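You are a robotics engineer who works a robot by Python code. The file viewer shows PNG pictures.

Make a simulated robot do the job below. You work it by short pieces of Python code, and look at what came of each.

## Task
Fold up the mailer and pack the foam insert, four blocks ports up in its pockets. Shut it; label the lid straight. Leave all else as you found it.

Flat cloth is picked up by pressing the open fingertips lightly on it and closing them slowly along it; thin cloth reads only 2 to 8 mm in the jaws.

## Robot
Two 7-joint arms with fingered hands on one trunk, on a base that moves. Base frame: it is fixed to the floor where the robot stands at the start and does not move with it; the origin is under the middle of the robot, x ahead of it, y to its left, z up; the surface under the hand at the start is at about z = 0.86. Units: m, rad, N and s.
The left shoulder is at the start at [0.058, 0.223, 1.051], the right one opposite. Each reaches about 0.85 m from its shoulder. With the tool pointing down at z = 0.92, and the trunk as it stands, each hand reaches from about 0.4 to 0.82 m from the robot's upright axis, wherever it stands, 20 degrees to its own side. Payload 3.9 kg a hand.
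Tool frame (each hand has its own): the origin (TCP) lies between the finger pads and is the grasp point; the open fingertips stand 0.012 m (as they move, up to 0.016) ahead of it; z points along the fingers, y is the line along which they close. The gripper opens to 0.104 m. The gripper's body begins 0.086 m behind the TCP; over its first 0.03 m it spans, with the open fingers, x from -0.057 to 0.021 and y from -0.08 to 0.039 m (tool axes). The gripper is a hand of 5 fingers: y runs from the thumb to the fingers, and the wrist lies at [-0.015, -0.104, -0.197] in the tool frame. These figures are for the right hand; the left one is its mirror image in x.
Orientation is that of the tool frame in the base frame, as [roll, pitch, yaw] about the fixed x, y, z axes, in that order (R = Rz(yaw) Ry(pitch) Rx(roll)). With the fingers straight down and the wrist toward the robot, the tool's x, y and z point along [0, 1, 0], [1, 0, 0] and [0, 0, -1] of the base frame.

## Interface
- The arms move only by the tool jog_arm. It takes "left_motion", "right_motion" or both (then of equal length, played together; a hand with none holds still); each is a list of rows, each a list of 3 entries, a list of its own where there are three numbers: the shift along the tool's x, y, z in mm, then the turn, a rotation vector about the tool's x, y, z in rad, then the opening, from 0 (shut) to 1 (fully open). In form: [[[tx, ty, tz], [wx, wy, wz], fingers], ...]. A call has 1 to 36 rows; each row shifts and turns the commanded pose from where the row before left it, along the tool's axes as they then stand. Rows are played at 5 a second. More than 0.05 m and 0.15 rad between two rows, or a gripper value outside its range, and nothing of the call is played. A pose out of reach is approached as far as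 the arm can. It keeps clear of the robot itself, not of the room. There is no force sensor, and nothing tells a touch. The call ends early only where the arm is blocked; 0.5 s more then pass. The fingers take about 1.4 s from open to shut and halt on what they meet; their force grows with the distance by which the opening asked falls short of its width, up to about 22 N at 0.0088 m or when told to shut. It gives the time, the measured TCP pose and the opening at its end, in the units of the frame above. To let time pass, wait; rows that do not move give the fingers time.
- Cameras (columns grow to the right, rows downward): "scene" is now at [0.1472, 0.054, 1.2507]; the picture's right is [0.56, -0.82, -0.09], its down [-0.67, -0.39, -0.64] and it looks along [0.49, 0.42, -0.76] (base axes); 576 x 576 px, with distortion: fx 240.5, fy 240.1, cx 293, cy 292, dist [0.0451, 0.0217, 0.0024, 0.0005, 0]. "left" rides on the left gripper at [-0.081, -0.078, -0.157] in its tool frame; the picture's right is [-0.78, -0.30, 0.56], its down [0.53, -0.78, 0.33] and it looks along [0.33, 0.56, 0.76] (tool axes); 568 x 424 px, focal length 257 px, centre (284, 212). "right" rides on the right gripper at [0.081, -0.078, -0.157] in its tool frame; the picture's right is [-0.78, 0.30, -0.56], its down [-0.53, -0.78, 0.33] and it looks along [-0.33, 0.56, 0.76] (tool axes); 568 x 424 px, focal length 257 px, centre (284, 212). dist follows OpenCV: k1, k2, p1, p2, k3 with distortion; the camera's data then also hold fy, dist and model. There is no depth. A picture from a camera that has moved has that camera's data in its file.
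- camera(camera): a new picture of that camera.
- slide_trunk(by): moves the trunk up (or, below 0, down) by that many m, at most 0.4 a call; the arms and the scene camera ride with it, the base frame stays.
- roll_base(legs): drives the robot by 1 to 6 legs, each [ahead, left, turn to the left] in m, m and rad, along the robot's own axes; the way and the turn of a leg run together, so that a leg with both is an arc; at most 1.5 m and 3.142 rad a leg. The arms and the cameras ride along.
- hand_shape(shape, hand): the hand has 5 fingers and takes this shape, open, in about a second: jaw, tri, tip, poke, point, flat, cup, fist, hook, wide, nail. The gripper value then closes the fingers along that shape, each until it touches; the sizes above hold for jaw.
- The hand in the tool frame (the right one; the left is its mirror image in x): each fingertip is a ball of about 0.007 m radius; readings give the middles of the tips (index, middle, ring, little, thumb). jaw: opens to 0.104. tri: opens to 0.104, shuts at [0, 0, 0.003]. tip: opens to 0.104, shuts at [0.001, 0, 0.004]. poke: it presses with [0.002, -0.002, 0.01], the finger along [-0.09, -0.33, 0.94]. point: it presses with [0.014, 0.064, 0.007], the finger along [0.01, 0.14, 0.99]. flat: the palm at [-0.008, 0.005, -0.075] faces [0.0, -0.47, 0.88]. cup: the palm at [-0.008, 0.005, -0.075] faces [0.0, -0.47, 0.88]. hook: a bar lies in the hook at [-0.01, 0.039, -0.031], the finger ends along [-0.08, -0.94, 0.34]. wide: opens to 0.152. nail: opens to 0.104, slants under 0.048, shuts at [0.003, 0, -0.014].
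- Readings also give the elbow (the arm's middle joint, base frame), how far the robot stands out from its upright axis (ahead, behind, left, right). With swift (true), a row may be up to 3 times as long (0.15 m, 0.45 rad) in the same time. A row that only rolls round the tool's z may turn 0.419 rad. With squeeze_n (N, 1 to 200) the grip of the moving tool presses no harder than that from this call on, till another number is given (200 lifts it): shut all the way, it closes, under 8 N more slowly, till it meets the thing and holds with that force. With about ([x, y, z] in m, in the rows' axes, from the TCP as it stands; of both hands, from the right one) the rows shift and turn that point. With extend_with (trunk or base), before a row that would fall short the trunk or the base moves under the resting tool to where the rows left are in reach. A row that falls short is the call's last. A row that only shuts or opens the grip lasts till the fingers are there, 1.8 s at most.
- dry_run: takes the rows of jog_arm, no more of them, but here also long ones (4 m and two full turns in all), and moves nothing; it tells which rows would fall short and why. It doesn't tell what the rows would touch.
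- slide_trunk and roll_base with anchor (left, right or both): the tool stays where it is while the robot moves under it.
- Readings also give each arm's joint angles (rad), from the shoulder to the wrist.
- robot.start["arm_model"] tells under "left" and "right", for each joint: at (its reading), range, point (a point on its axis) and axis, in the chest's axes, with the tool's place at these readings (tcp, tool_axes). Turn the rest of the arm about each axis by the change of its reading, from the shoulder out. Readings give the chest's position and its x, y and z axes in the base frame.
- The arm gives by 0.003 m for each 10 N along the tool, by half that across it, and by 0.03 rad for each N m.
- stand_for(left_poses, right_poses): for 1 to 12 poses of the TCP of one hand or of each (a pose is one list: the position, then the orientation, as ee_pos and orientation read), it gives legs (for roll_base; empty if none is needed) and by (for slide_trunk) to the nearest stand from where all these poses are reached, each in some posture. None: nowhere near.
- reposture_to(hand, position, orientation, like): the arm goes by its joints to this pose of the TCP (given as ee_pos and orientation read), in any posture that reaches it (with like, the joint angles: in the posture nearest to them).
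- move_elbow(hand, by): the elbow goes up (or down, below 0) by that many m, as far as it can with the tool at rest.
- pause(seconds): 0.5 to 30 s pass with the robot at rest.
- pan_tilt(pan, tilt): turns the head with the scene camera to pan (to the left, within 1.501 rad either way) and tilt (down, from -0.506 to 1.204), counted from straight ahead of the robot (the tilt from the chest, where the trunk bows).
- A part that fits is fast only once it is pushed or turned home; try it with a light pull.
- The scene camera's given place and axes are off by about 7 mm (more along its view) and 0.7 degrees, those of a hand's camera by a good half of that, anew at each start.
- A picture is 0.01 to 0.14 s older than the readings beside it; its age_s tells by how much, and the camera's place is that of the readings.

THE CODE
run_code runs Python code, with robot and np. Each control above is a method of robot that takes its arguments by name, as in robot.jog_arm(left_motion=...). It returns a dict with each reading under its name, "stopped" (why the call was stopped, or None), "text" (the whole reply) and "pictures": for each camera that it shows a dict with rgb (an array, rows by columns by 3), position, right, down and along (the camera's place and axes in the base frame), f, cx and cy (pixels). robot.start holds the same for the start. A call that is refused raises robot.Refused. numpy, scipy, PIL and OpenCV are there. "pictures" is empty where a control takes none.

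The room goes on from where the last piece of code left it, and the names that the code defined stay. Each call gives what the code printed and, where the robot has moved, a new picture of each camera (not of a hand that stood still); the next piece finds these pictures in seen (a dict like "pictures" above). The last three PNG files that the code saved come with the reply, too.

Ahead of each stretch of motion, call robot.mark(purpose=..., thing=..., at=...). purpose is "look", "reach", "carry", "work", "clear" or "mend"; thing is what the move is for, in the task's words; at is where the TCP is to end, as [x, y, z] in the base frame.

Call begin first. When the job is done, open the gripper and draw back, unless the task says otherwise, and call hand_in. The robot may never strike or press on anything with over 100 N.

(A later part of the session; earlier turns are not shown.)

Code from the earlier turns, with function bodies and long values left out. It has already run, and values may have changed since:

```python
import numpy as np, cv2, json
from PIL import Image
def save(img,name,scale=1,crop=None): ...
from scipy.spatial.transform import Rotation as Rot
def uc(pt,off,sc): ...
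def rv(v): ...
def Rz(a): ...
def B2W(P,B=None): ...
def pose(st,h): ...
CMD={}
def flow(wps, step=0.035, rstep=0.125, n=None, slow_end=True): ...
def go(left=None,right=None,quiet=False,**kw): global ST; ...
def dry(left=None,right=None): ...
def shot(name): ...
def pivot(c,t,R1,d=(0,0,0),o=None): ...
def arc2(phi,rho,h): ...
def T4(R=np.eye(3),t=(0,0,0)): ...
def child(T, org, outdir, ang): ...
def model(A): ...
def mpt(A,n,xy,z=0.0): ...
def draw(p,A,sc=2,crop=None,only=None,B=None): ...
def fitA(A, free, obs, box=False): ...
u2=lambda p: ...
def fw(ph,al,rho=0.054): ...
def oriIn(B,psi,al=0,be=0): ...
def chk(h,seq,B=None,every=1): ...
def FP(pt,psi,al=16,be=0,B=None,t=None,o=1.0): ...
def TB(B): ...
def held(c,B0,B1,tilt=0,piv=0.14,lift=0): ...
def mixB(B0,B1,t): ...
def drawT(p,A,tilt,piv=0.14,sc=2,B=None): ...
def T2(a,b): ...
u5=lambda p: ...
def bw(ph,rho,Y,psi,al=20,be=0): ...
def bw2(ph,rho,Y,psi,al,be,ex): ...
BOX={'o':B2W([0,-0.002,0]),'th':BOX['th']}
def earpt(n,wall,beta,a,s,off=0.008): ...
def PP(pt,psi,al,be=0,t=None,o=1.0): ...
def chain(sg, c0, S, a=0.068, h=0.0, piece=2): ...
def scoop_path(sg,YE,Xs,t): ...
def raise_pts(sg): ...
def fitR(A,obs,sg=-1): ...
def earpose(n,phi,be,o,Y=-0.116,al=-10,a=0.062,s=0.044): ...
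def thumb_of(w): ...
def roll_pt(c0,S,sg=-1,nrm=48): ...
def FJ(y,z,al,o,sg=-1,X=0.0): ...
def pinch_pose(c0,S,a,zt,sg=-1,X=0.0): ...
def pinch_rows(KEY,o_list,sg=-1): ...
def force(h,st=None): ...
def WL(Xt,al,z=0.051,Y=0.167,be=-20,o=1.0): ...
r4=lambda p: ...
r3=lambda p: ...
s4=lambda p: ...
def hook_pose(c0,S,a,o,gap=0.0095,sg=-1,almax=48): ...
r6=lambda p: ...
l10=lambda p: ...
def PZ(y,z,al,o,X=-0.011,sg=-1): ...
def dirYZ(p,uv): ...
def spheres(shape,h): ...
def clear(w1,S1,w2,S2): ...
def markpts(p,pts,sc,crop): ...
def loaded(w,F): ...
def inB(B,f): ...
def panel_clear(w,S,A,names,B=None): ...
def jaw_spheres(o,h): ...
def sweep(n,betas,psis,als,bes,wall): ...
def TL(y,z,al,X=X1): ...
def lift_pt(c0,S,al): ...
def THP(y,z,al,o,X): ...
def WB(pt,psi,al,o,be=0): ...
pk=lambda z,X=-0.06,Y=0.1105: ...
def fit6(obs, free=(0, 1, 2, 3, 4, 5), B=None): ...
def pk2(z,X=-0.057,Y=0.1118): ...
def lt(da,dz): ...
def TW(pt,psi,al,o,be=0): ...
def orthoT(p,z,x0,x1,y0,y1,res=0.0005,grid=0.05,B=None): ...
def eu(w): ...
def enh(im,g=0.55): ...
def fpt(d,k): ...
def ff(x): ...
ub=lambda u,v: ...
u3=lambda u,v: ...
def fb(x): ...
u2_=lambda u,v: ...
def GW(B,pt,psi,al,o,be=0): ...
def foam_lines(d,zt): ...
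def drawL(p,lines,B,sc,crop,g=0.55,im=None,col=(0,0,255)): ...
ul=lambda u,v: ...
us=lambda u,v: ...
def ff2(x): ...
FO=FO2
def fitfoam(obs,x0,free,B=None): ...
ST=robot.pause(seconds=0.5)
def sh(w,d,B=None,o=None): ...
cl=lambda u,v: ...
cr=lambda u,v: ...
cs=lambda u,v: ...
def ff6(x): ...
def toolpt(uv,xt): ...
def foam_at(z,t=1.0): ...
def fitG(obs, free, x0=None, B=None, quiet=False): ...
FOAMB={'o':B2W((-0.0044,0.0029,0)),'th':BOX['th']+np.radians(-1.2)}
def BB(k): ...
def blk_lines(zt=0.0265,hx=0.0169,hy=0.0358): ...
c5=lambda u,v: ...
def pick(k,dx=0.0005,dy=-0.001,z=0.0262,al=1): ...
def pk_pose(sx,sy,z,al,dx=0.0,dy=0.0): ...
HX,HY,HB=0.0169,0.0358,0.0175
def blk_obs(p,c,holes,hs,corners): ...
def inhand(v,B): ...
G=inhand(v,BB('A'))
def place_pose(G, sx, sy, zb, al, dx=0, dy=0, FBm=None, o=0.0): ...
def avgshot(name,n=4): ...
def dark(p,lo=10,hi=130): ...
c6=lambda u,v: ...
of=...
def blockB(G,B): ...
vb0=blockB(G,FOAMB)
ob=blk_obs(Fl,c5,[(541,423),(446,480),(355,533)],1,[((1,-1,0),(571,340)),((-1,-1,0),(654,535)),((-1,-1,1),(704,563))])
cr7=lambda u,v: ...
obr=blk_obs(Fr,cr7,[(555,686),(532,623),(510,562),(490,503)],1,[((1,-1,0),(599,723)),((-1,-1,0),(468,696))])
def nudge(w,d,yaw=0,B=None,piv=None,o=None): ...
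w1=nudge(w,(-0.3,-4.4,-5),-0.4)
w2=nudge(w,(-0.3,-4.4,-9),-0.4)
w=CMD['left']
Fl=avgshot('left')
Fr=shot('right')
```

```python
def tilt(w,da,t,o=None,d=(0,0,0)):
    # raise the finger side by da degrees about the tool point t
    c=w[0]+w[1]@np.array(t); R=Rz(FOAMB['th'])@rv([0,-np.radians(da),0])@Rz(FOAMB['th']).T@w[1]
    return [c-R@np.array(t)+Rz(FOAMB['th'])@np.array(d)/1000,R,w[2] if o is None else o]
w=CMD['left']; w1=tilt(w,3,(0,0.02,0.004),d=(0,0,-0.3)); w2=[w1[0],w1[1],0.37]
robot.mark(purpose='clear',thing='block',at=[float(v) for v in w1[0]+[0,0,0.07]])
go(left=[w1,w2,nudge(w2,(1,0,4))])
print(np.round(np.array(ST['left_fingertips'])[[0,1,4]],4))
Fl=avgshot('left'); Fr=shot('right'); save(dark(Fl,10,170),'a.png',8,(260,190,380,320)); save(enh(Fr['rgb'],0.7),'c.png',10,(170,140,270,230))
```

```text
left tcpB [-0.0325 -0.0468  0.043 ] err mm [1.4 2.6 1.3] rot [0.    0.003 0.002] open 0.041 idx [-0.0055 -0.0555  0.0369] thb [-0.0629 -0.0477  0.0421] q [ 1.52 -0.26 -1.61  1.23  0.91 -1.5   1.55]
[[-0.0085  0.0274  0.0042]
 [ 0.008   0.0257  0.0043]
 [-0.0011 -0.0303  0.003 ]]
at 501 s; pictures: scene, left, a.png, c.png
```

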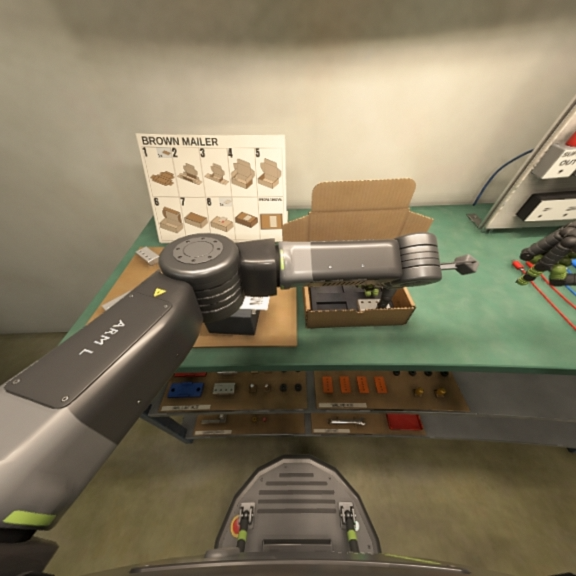

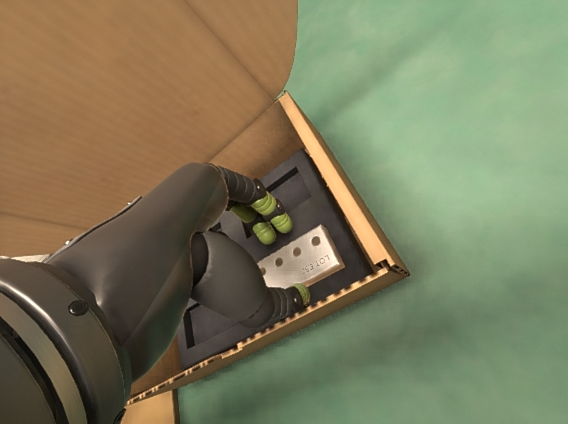

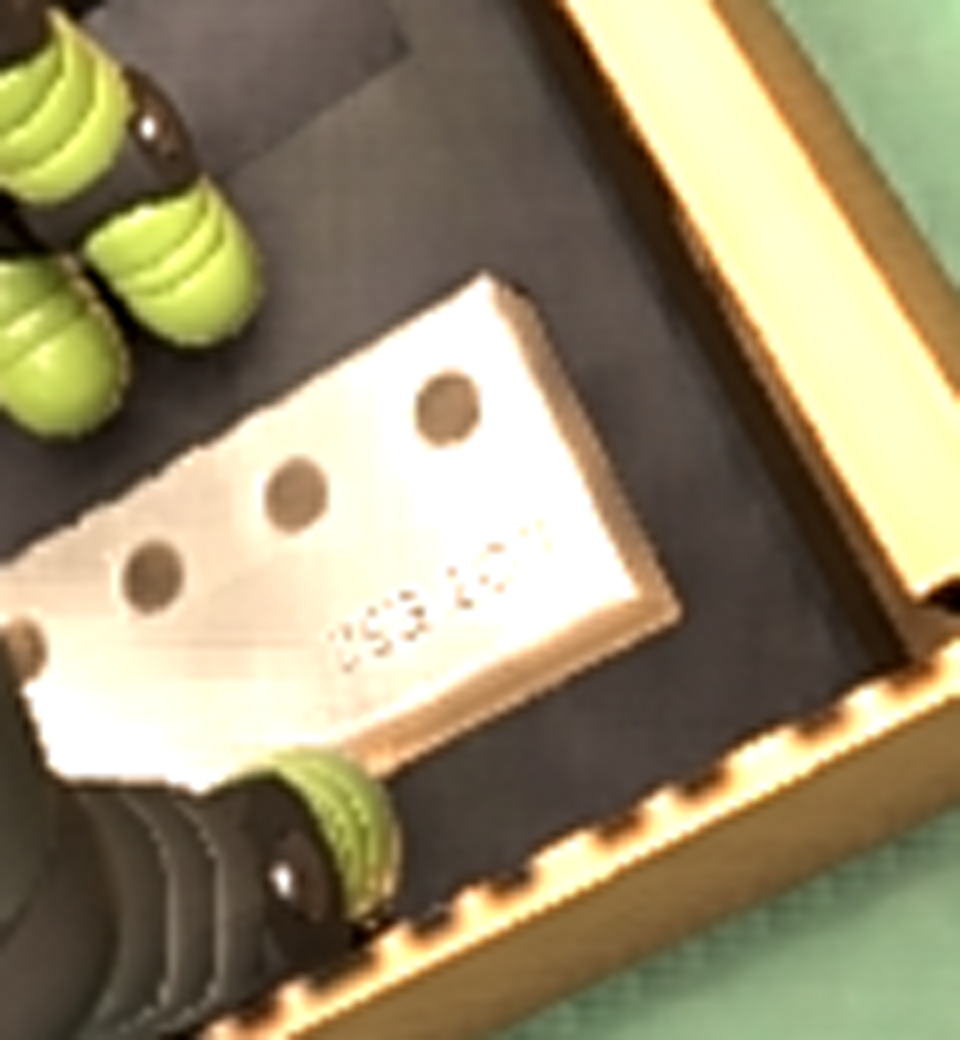

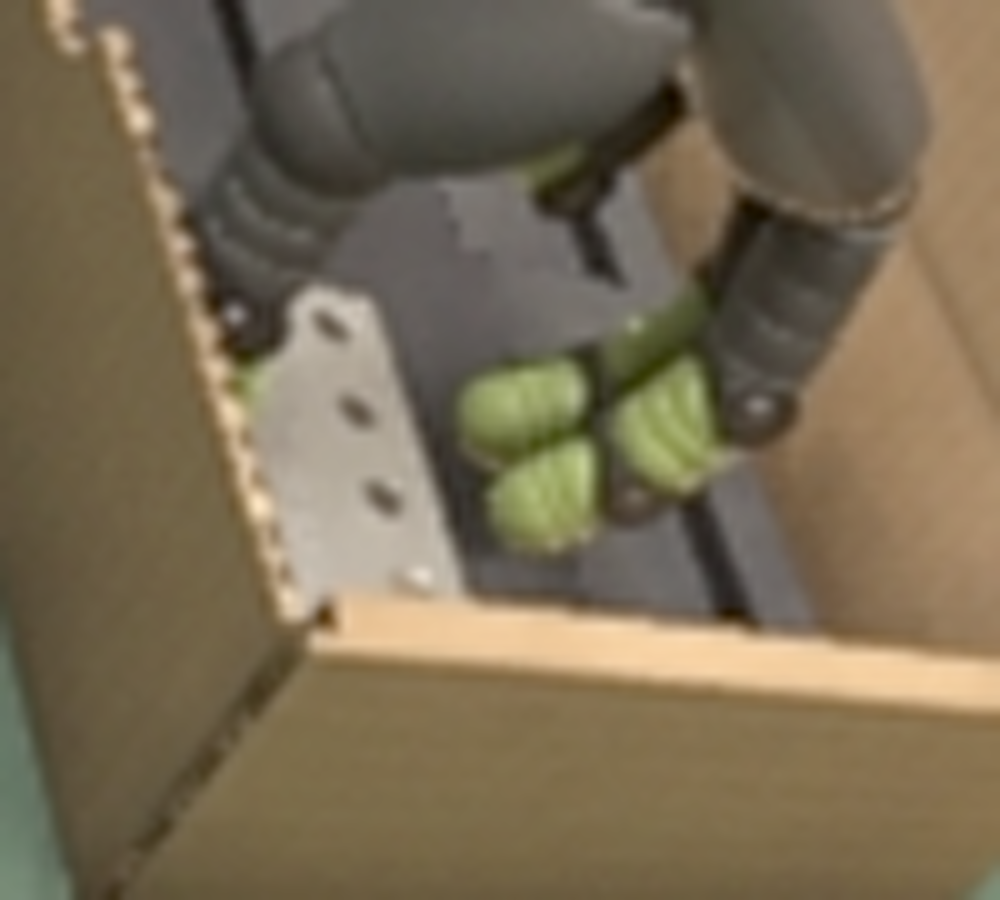

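```python
def to_block(k,via):
    w=CMD['left']; hvk=GW(BB(k),(0.001,-0.001,0.056),0,1,0.46)
    robot.mark(purpose='reach',thing='block',at=[float(v) for v in B2W((0.001,0,0.026),BB(k))])
    sq=flow([w]+via+[hvk],step=0.04); dry(left=sq); go(left=sq)
w=CMD['left']
to_block('B',[nudge(w,(7,2,25),o=0.38),GW(BOX,(-0.02,-0.02,0.112),0,-2,0.42),TW((-0.025,0.33,0.135),10,1,0.46),TW((0.0,0.555,0.122),28,1,0.46)])
Fl=shot('left'); Fs=shot('scene'); Fr=shot('right')
Image.fromarray(drawL(Fl,blk_lines(0.027),BB('B'),5,(200,150,400,350),0.9)).save('a.png')
Image.fromarray(drawL(Fr,foam_lines(FO,0.0245),FOAMB,7,(140,90,290,240),0.7)).save('b.png')
```

```text
every row is in reach
left fingertips at the last pose, as now bent (base frame): [[0.434, 0.542, 0.912], [0.42, 0.552, 0.912], [0.388, 0.538, 0.98], [0.378, 0.545, 0.986], [0.392, 0.502, 0.912]]
left tcpB [0.041  0.4717 0.0548] err mm [ 2.4  2.8 -1.2] rot [-0.002 -0.     0.002] open 0.0468 idx [0.0718 0.4819 0.0509] thb [0.0146 0.4526 0.051 ] q [ 1.51  1.   -1.56  1.86  0.83 -1.48  1.56]
at 506 s; pictures: scene, left, a.png, b.png
```

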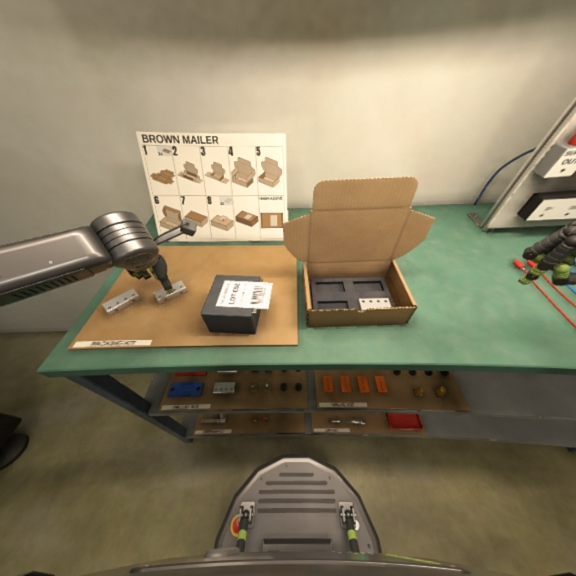

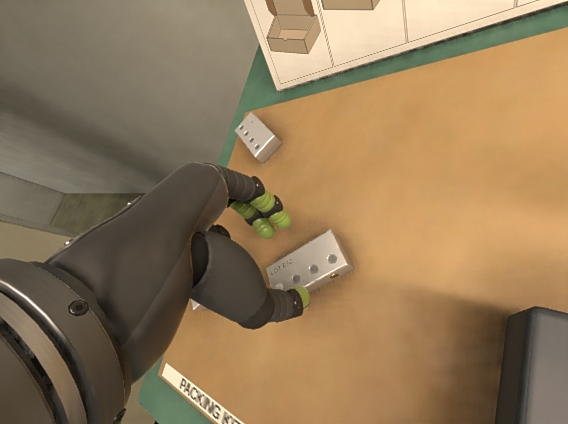

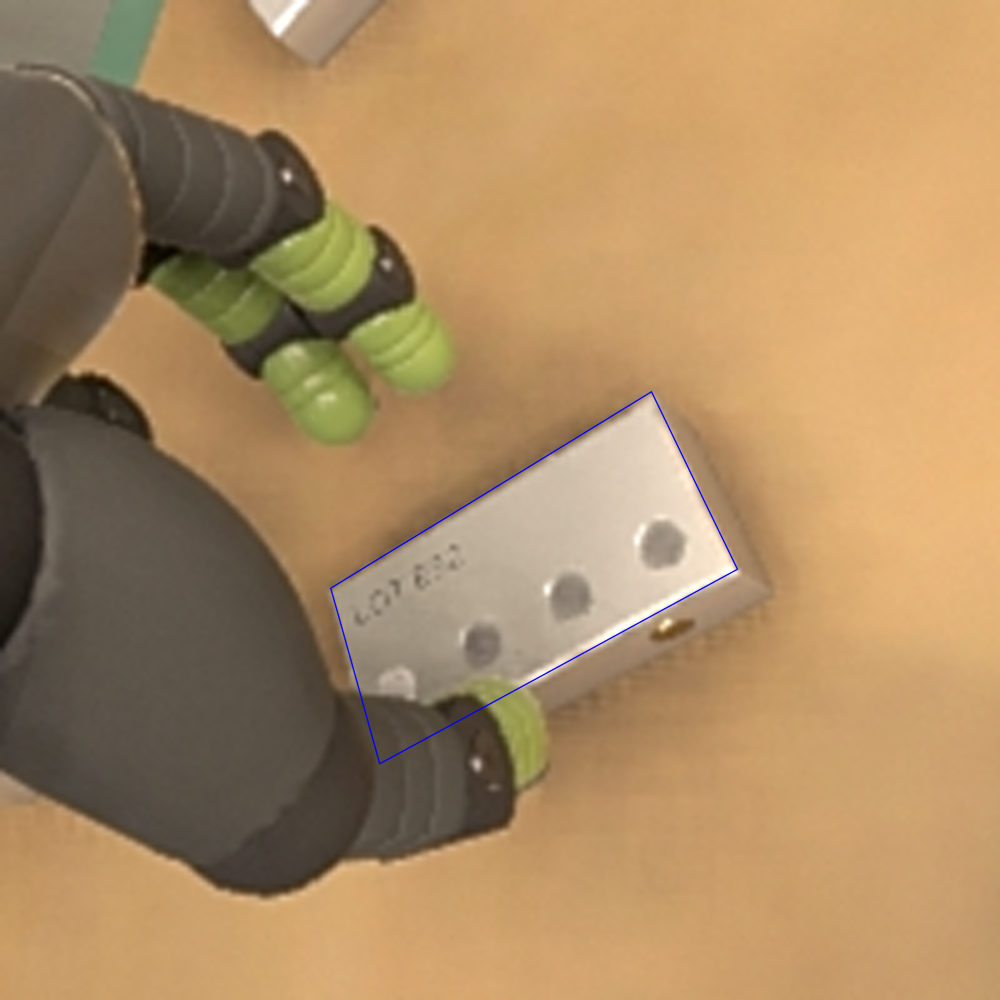

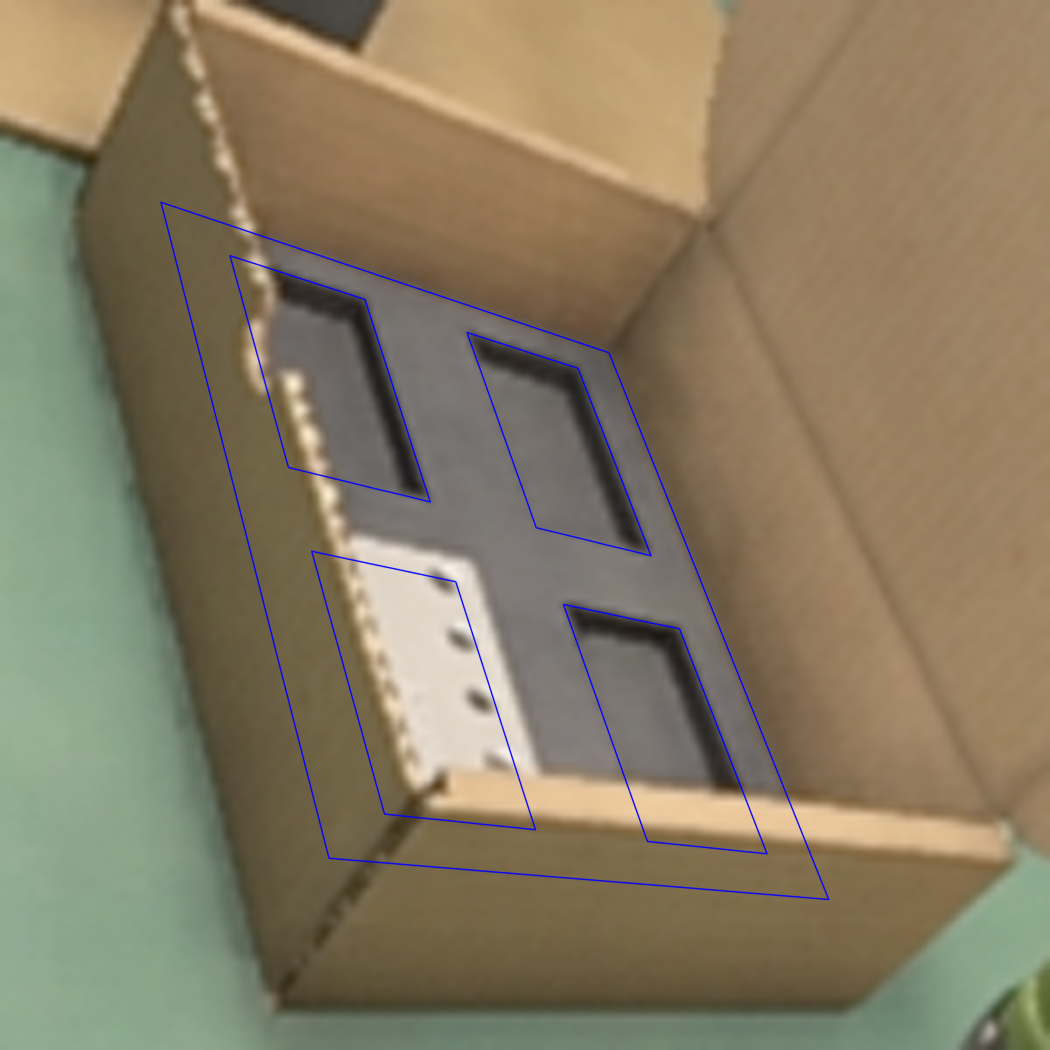

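```python
Dl=Fl
def errB(B): return (pose(ST,'left')[0]-CMD['left'][0])@Rz(B['th'])
e=errB(BB('B')); print(e)
g=pick('B',dx=0.0012-0.7*e[0],dy=0.0-0.7*e[1],z=0.0262-0.5*e[2])
Fl=shot('left'); save(Fl['rgb'],'a.png',5,(200,150,400,350))
```

```text
[ 0.0036  0.0009 -0.0012]
left tcpB [0.0367 0.4689 0.0252] err mm [ 0.1  1.2 -1.6] rot [-0.003  0.001  0.002] open 0.0309 idx [0.0593 0.4738 0.0217] thb [0.0168 0.4558 0.0221] q [ 1.46  0.99 -1.6   1.85  0.77 -1.44  1.61]
[[-0.0091  0.0212  0.0038]
 [ 0.0086  0.0212  0.0042]
 [ 0.0008 -0.0239  0.0027]]
at 508 s; pictures: scene, left, a.png
```

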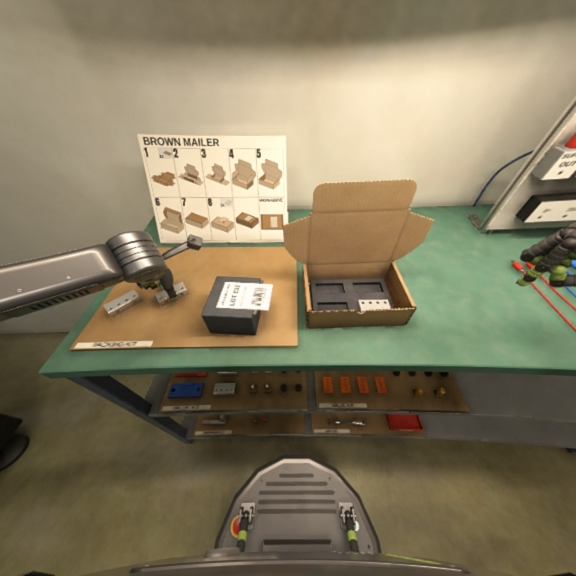

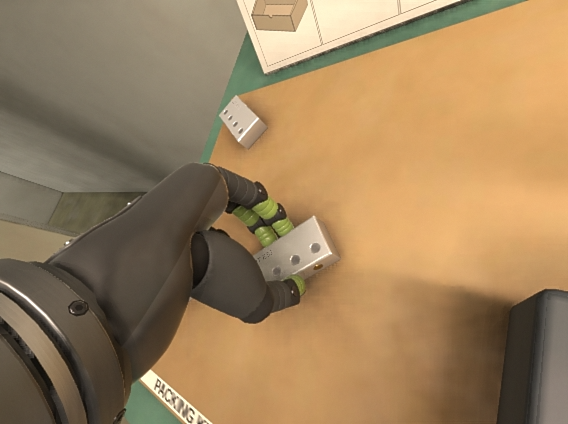

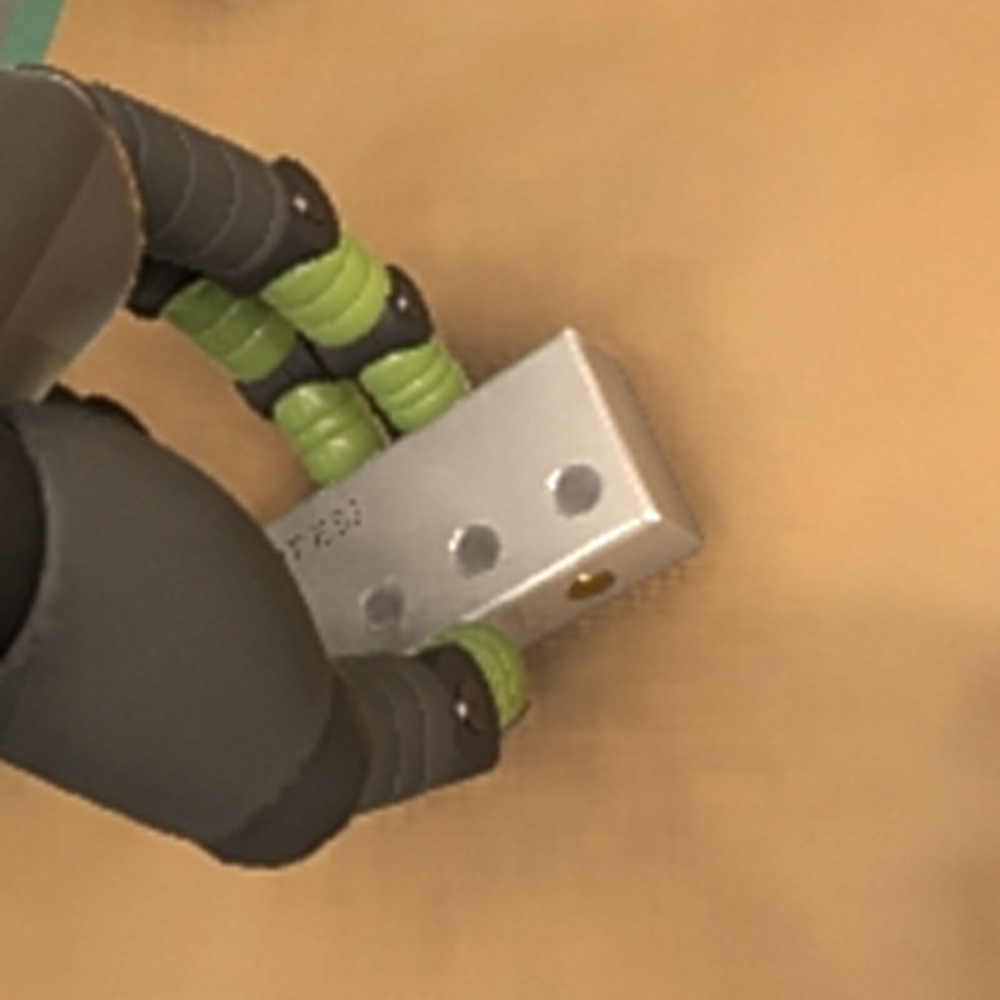

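```python
ob=blk_obs(Fl,c5,[(575,490),(476,549),(381,606)],-1,[((1,-1,0),(569,327)),((-1,-1,0),(655,516)),((-1,-1,1),(704,542))])
v=fitG(ob,(0,1,2,5),[0,0,27,0,0,0],BB('B')); G=inhand(v,BB('B')); print(np.round(G[:3],4))
FOAMB={'o':B2W((0.0005,-0.0015,0),FOAMB),'th':FOAMB['th']}; ZF=0.026
def comp(w,e=(0.8,1.8,0.8)): return nudge(w,-np.array(e))
hv=comp(place_pose(G,-1,1,0.007,-9,0.0005))
sq=flow([g,sh(g,(0,0,0.02)),TW((0.012,0.61,0.10),30,0,0),TW((-0.012,0.51,0.135),17,-2,0),TW((-0.025,0.33,0.135),4,-5,0),place_pose(G,-1,1,0.066,-8,0.008,0.008),place_pose(G,-1,1,0.025,-9,0.002,-0.001),hv],step=0.036)
dry(left=sq)
robot.mark(purpose='carry',thing='block',at=[float(v) for v in place_pose(G,-1,1,-0.002,-9)[0]])
go(left=sq)
Fl=avgshot('left'); Fr=shot('right'); save(dark(Fl,10,170),'a.png',5,(230,130,450,340)); save(enh(Fr['rgb'],0.7),'c.png',7,(140,70,290,220))
```

```text
t mm, rot deg [ 0.3 -1.2 27.5  0.   0.  -0.1] res [ 0.5 -0.   0.2  0.1  0.2 -0.1 -0.5 -0.5 -0.3  0.2 -0.1  0.3]
[[-0.0041  1.     -0.002  -0.0015]
 [ 0.9999  0.0042  0.0146  0.0008]
 [ 0.0146 -0.0019 -0.9999 -0.0023]]
every row is in reach
left fingertips at the last pose, as now bent (base frame): [[0.476, 0.102, 0.901], [0.472, 0.119, 0.901], [0.45, 0.13, 0.969], [0.448, 0.141, 0.975], [0.432, 0.099, 0.908]]
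left tcpB [-0.0323  0.0529  0.0484] err mm [2.3 1.  1.1] rot [-0.002 -0.004  0.001] open 0.0308 idx [-0.012   0.0434  0.0417] thb [-0.0555  0.0536  0.0489] q [ 1.54  0.06 -1.58  1.56  0.98 -1.53  1.55]
at 513 s; pictures: scene, left, a.png, c.png
```

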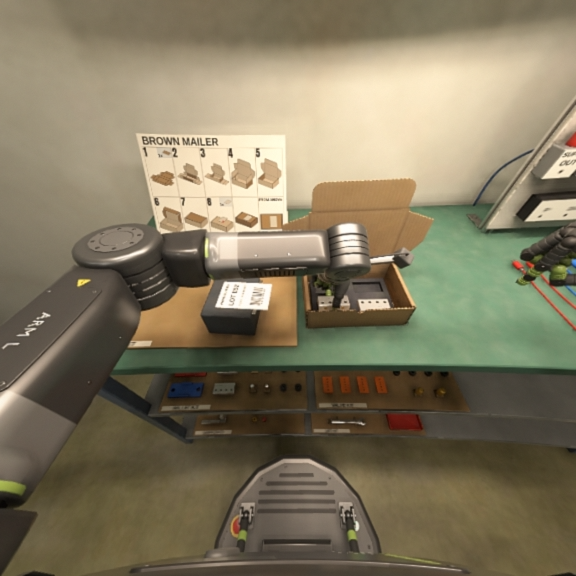

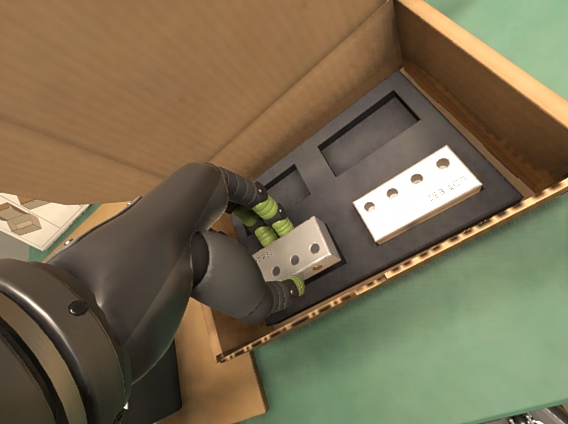

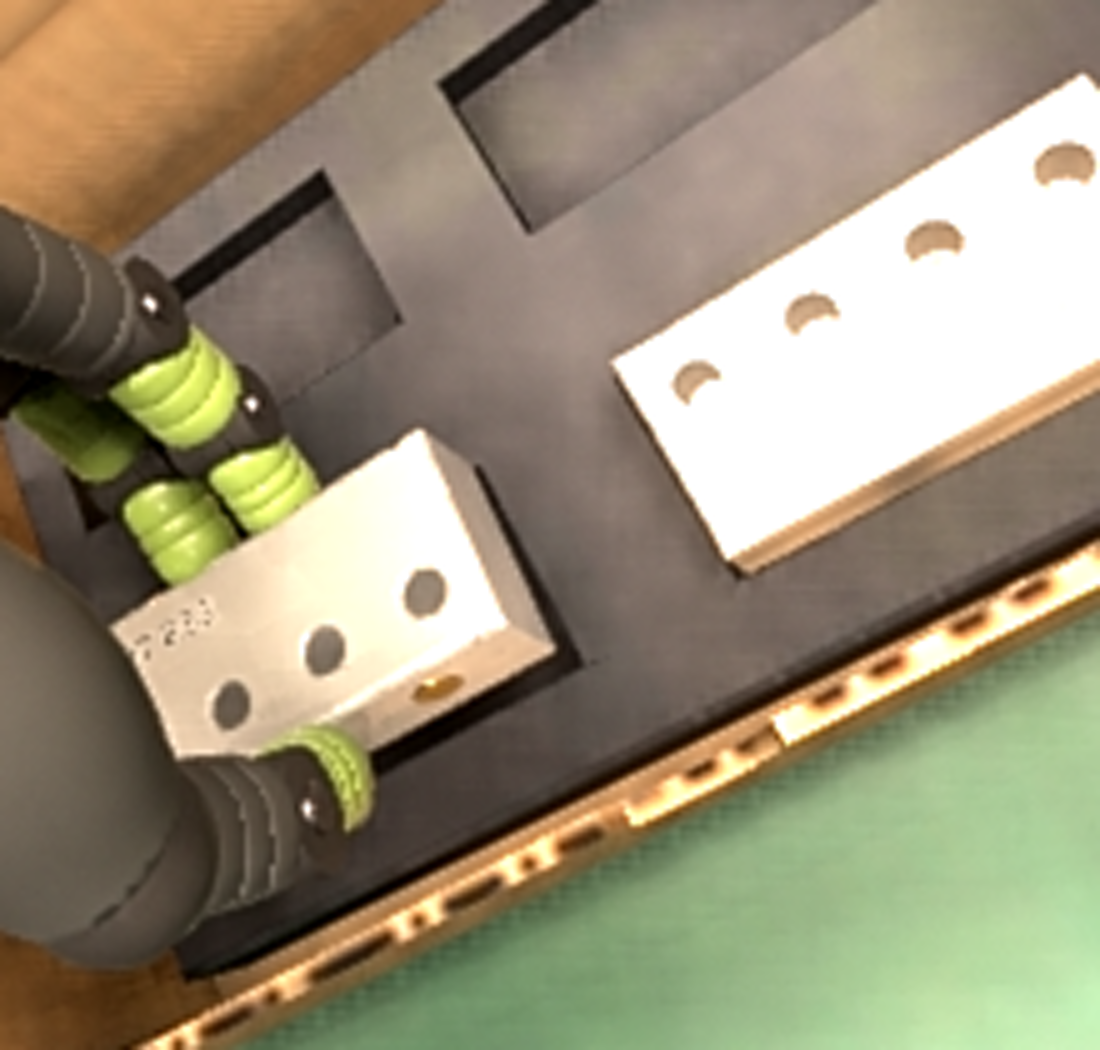

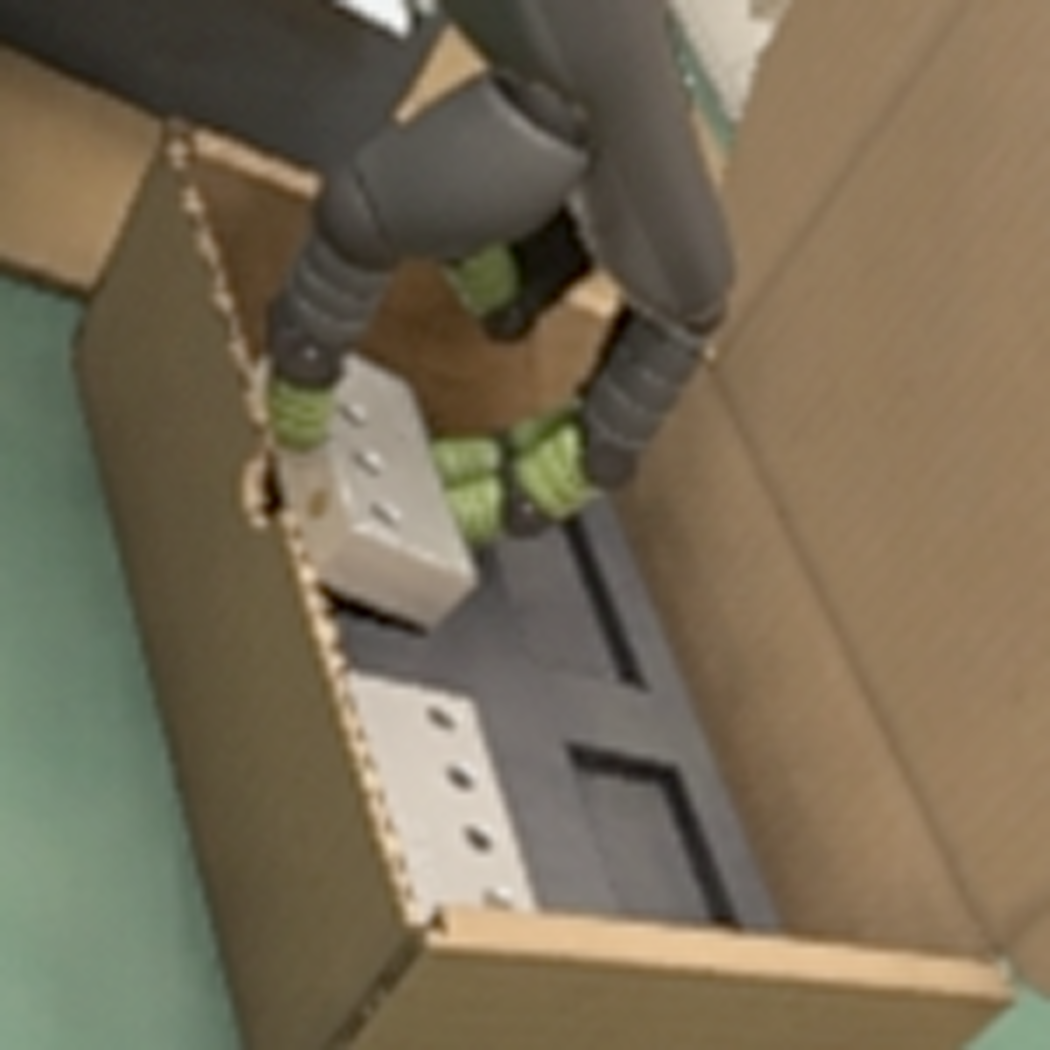

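```python
def C(off,sc): return lambda u,v:np.array(uc((u,v),off,sc))
def relate(of,ob,sx,sy):
    vf=fitG(of,(0,1,2,5),[0,0,26,0,0,0],FOAMB); vb=fitG(ob,(0,1,2,3,4,5),blockB(G,FOAMB),FOAMB)
    Mf=T4(rv(np.radians(vf[3:])),vf[:3]); Mb=T4(rv(np.radians(vb[3:])),vb[:3]); M=np.linalg.inv(Mf)@Mb
    print('bottom corners from pocket centre (pocket half 17.95 x 36.95):')
    for a,b in[(1,-1),(-1,-1),(1,1),(-1,1)]: print((a,b),np.round((M@[a*HX*1000,b*HY*1000,-HB*1000,1])[:3]-[sx*33,sy*50.2,0],1))
    return vf,vb
cL=C((230,130),5); cR=C((140,70),7)
of=[(Fl,fpt(FO,k),cL(*uv)) for k,uv in[((1,1,1,0,0),(324,169)),((1,1,0,0,0),(403,321)),((1,1,0,1,0),(88,530)),((1,-1,1,0,0),(437,85)),((1,-1,0,0,0),(530,235)),((-1,1,0,0,0),(480,464)),((-1,1,1,0,0),(584,664))]]
of+=[(Fr,fpt(FO,k),cR(*uv)) for k,uv in[((1,1,1,0,0),(648,690)),((1,-1,0,0,0),(566,742)),((1,-1,1,0,0),(677,767)),((-1,1,0,0,0),(430,632))]]
ob=blk_obs(Fl,cL,[(424,592),(324,648),(231,704)],-1,[((1,-1,0),(420,427)),((-1,-1,0),(505,622)),((-1,-1,1),(556,650))])+blk_obs(Fr,cR,[(386,514),(370,462),(352,413)],-1,[((1,-1,0),(477,577)),((-1,-1,0),(357,535)),((1,-1,1),(424,628))])
vf,vb=relate(of,ob,-1,1)
```

```text
t mm, rot deg [-1.   0.2 25.5  0.   0.   0. ] res [-0.2  0.1 -0.1  0.   0.6  0.5  0.5 -0.5  0.2 -0.2 -0.4  0.2 -0.4 -0.2  0.4  0.1 -0.5 -0.5  0.3 -0.5 -0.2  0.5]
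t mm, rot deg [-29.6  49.7  48.5   0.8  10.4  -0.5] res [ 0.8 -0.2  0.5  0.2 -0.1 -0.1  0.2  0.2 -0.4 -0.6 -0.7 -0.2 -0.6  0.2 -0.5  0.  -0.1 -0.4 -0.3  0.7 -0.3 -1.3  0.9 -0.2]
bottom corners from pocket centre (pocket half 17.95 x 36.95):
(1, -1) [ 17.5 -36.3   2.3]
(-1, -1) [-15.7 -36.    8.4]
(1, 1) [18.3 35.3  3.3]
(-1, 1) [-15.   35.5   9.3]
at 513 s; pictures: none, as the robot has not moved
```

```python
w=CMD['left']; go(left=[nudge(w,(-1.4,0.4,-1),0.55),nudge(w,(-1.4,0.4,-4),0.55),nudge(w,(-1.2,0.4,-7),0.55)])
Fl=avgshot('left'); Fr=shot('right'); save(dark(Fl,10,170),'a.png',8,(260,190,380,320)); save(enh(Fr['rgb'],0.7),'c.png',10,(150,100,250,190))
```

```text
left tcpB [-0.0345  0.0533  0.0409] err mm [1.3 0.9 0.6] rot [-0.001 -0.003 -0.002] open 0.0308 idx [-0.0141  0.044   0.0342] thb [-0.0576  0.0539  0.0414] q [ 1.52  0.06 -1.59  1.57  0.97 -1.53  1.56]
at 514 s; pictures: scene, left, a.png, c.png
```

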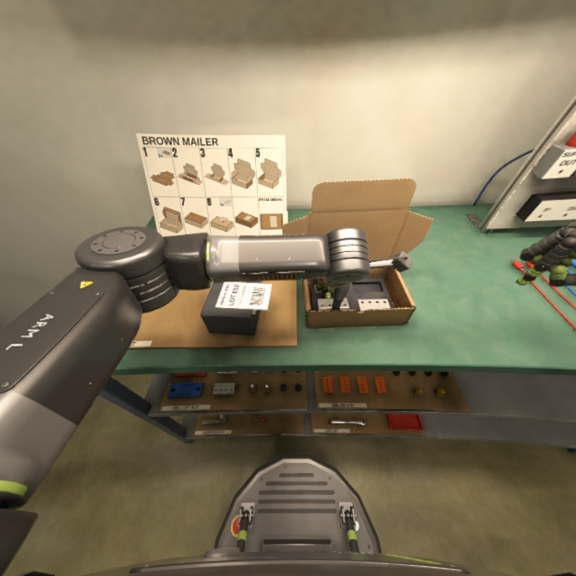

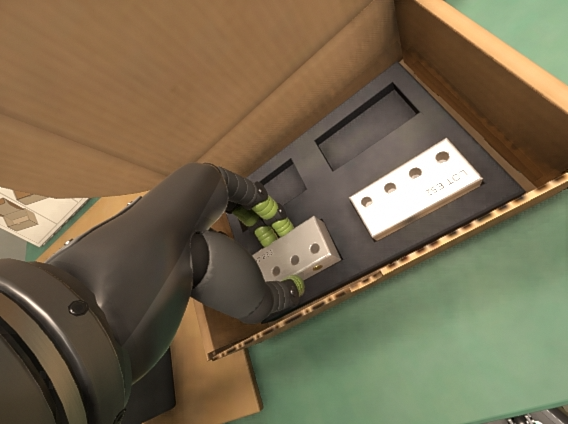

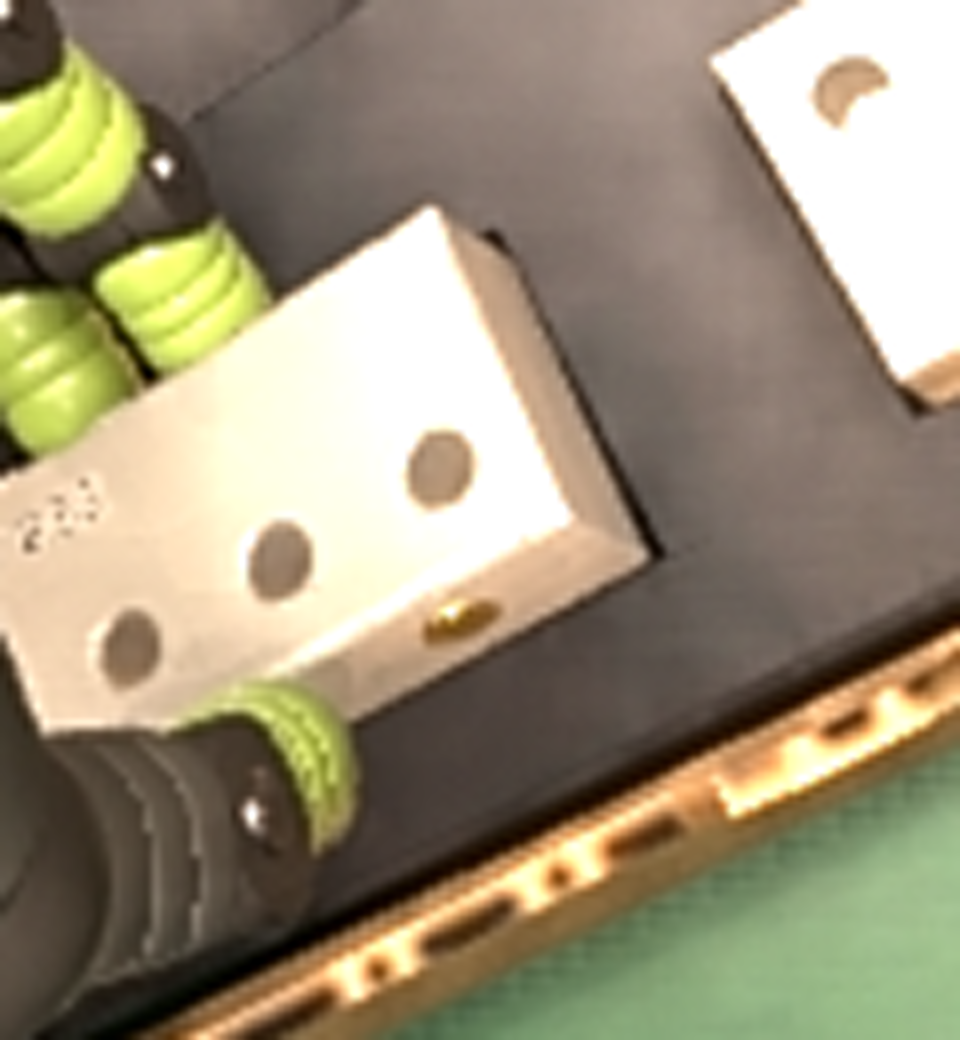

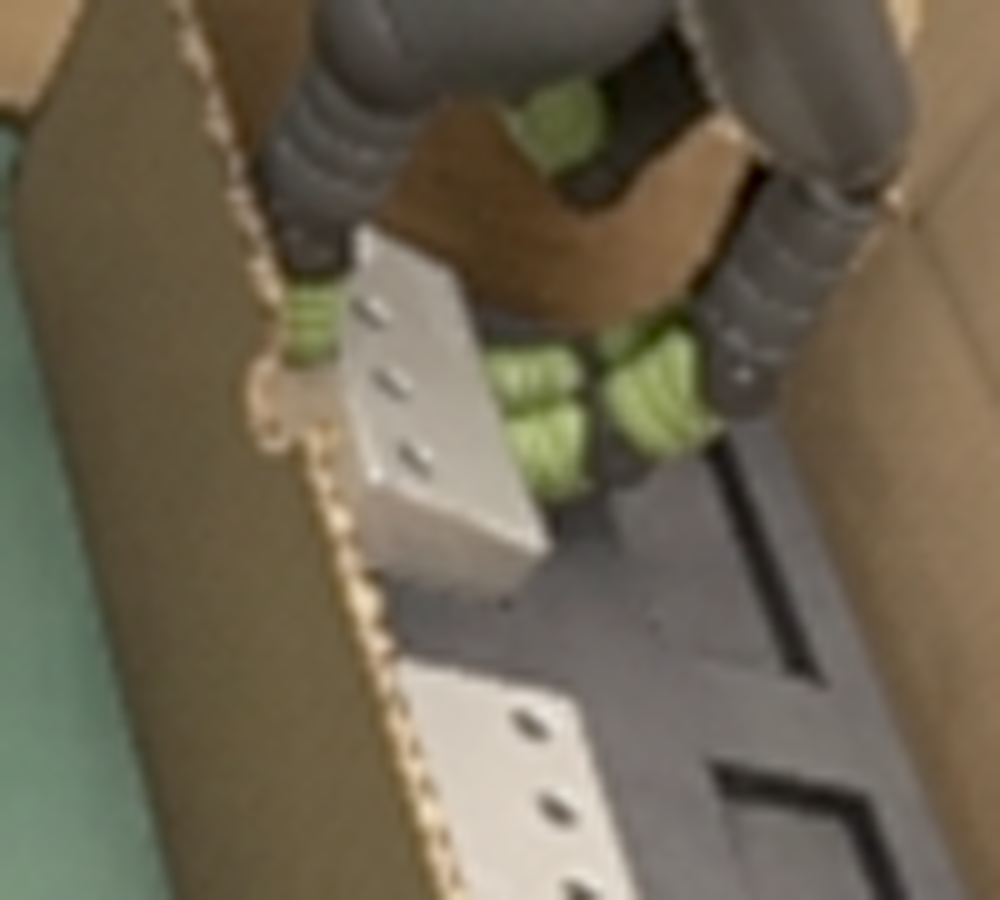

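```python
w=CMD['left']; w1=nudge(w,(1.6,0.2,-0.3)); w2=tilt(nudge(w,(1.6,0.2,-1.5)),1.5,(0,0.02,0.004)); w3=[w2[0],w2[1],0.335]
go(left=[w1,w2,w2],quiet=True)
robot.mark(purpose='clear',thing='block',at=[float(v) for v in w1[0]+[0,0,0.07]])
go(left=[w3,nudge(w3,(1,0,4))])
print(np.round(np.array(ST['left_fingertips'])[[0,1,4]],4))
Fl=avgshot('left'); Fr=shot('right'); save(dark(Fl,10,170),'a.png',8,(260,190,380,320)); save(enh(Fr['rgb'],0.7),'c.png',10,(150,100,250,190))
```

```text
left tcpB [-0.0328  0.0557  0.0424] err mm [0.6 3.2 0.1] rot [0.002 0.003 0.001] open 0.0344 idx [-0.0094  0.0469  0.0359] thb [-0.0574  0.0568  0.042 ] q [ 1.53  0.06 -1.61  1.58  0.96 -1.52  1.58]
[[-0.0087  0.024   0.0037]
 [ 0.0093  0.0239  0.004 ]
 [ 0.001  -0.0244  0.0033]]
at 516 s; pictures: scene, left, a.png, c.png
```

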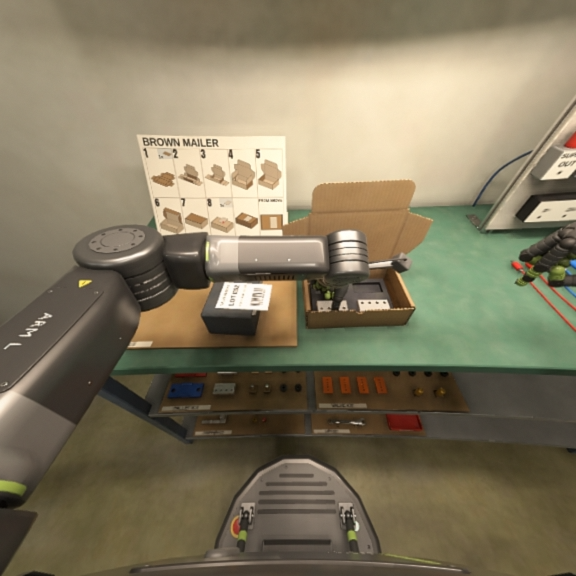

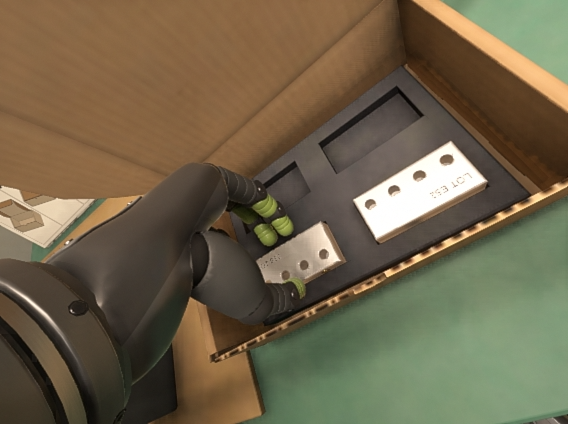

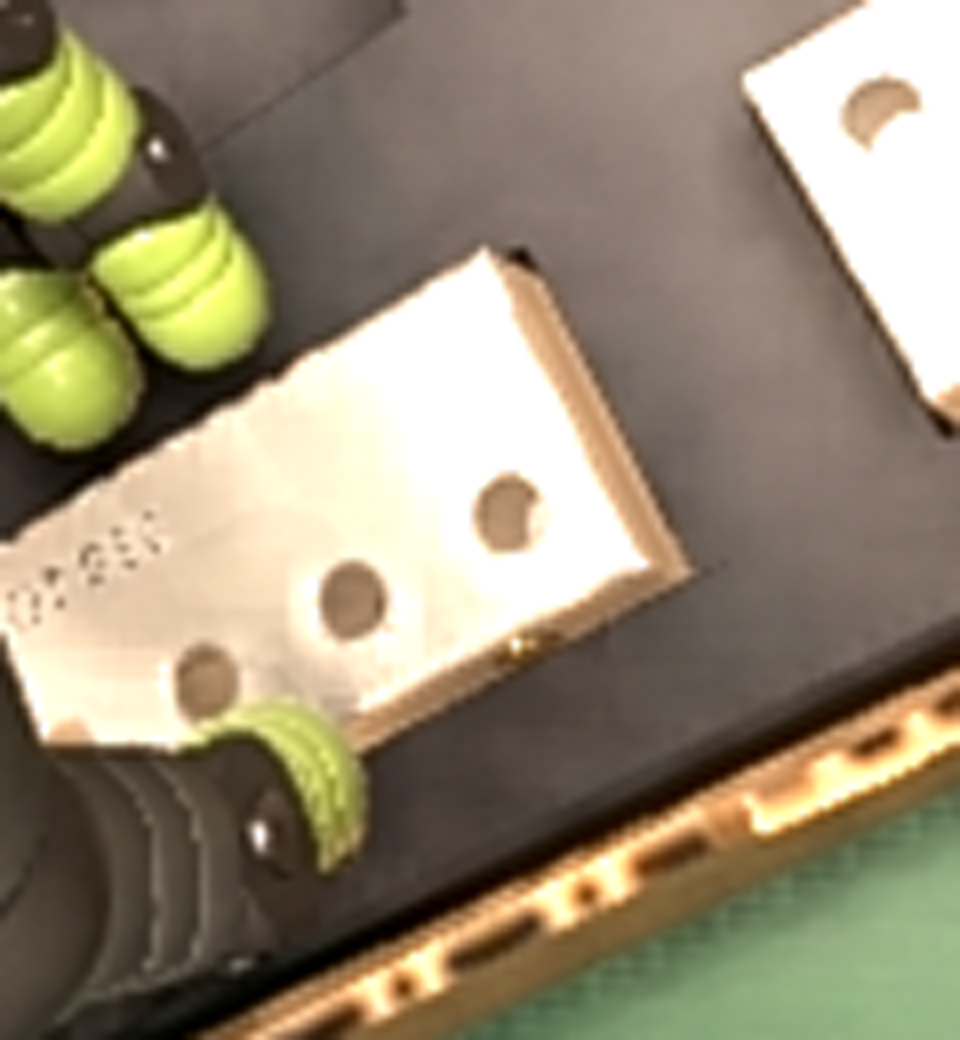

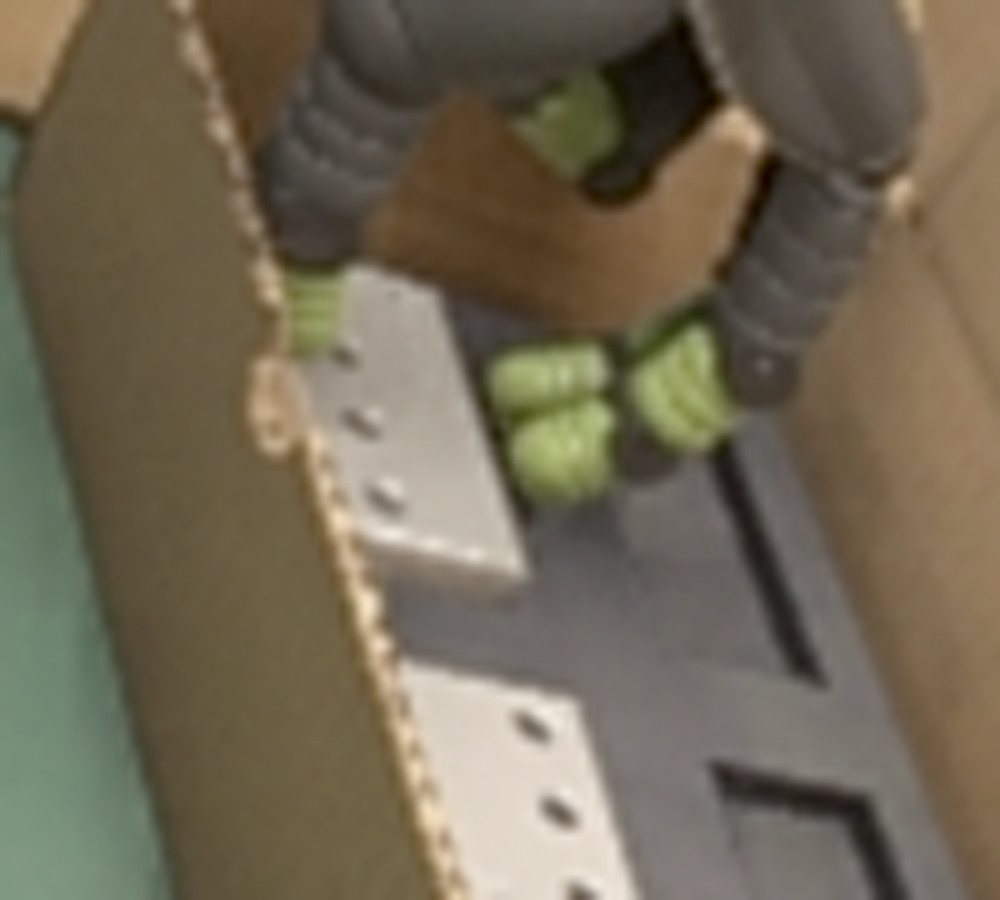

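```python
w=CMD['left']
to_block('C',[nudge(w,(6,-2,25),o=0.35),GW(BOX,(-0.02,0.07,0.112),2,-2,0.42),TW((-0.025,0.42,0.135),18,1,0.46),TW((-0.015,0.65,0.118),38,2,0.46)])
Fl=shot('left'); Fs=shot('scene'); Fr=shot('right')
Image.fromarray(drawL(Fl,blk_lines(0.027),BB('C'),5,(200,150,400,350),0.9)).save('a.png')
im=drawL(Fr,foam_lines(FO,0.0255),FOAMB,7,(140,90,290,240),0.7); Image.fromarray(im).save('b.png')
Image.fromarray(drawL(Dl,blk_lines(0.027),BB('D'),12,(225,100,295,170),0.9)).save('c.png')
```

```text
every row is in reach
left fingertips at the last pose, as now bent (base frame): [[0.374, 0.641, 0.911], [0.359, 0.65, 0.911], [0.329, 0.63, 0.976], [0.319, 0.636, 0.982], [0.342, 0.603, 0.912]]
left tcpB [0.0124 0.5789 0.0556] err mm [ 0.5  0.6 -0.4] rot [-0.001 -0.002  0.002] open 0.0464 idx [0.0403 0.5939 0.0525] thb [-0.0097  0.5571  0.0525] q [ 1.51  1.23 -1.57  1.85  0.84 -1.42  1.53]
at 520 s; pictures: scene, left, a.png, b.png, c.png
```

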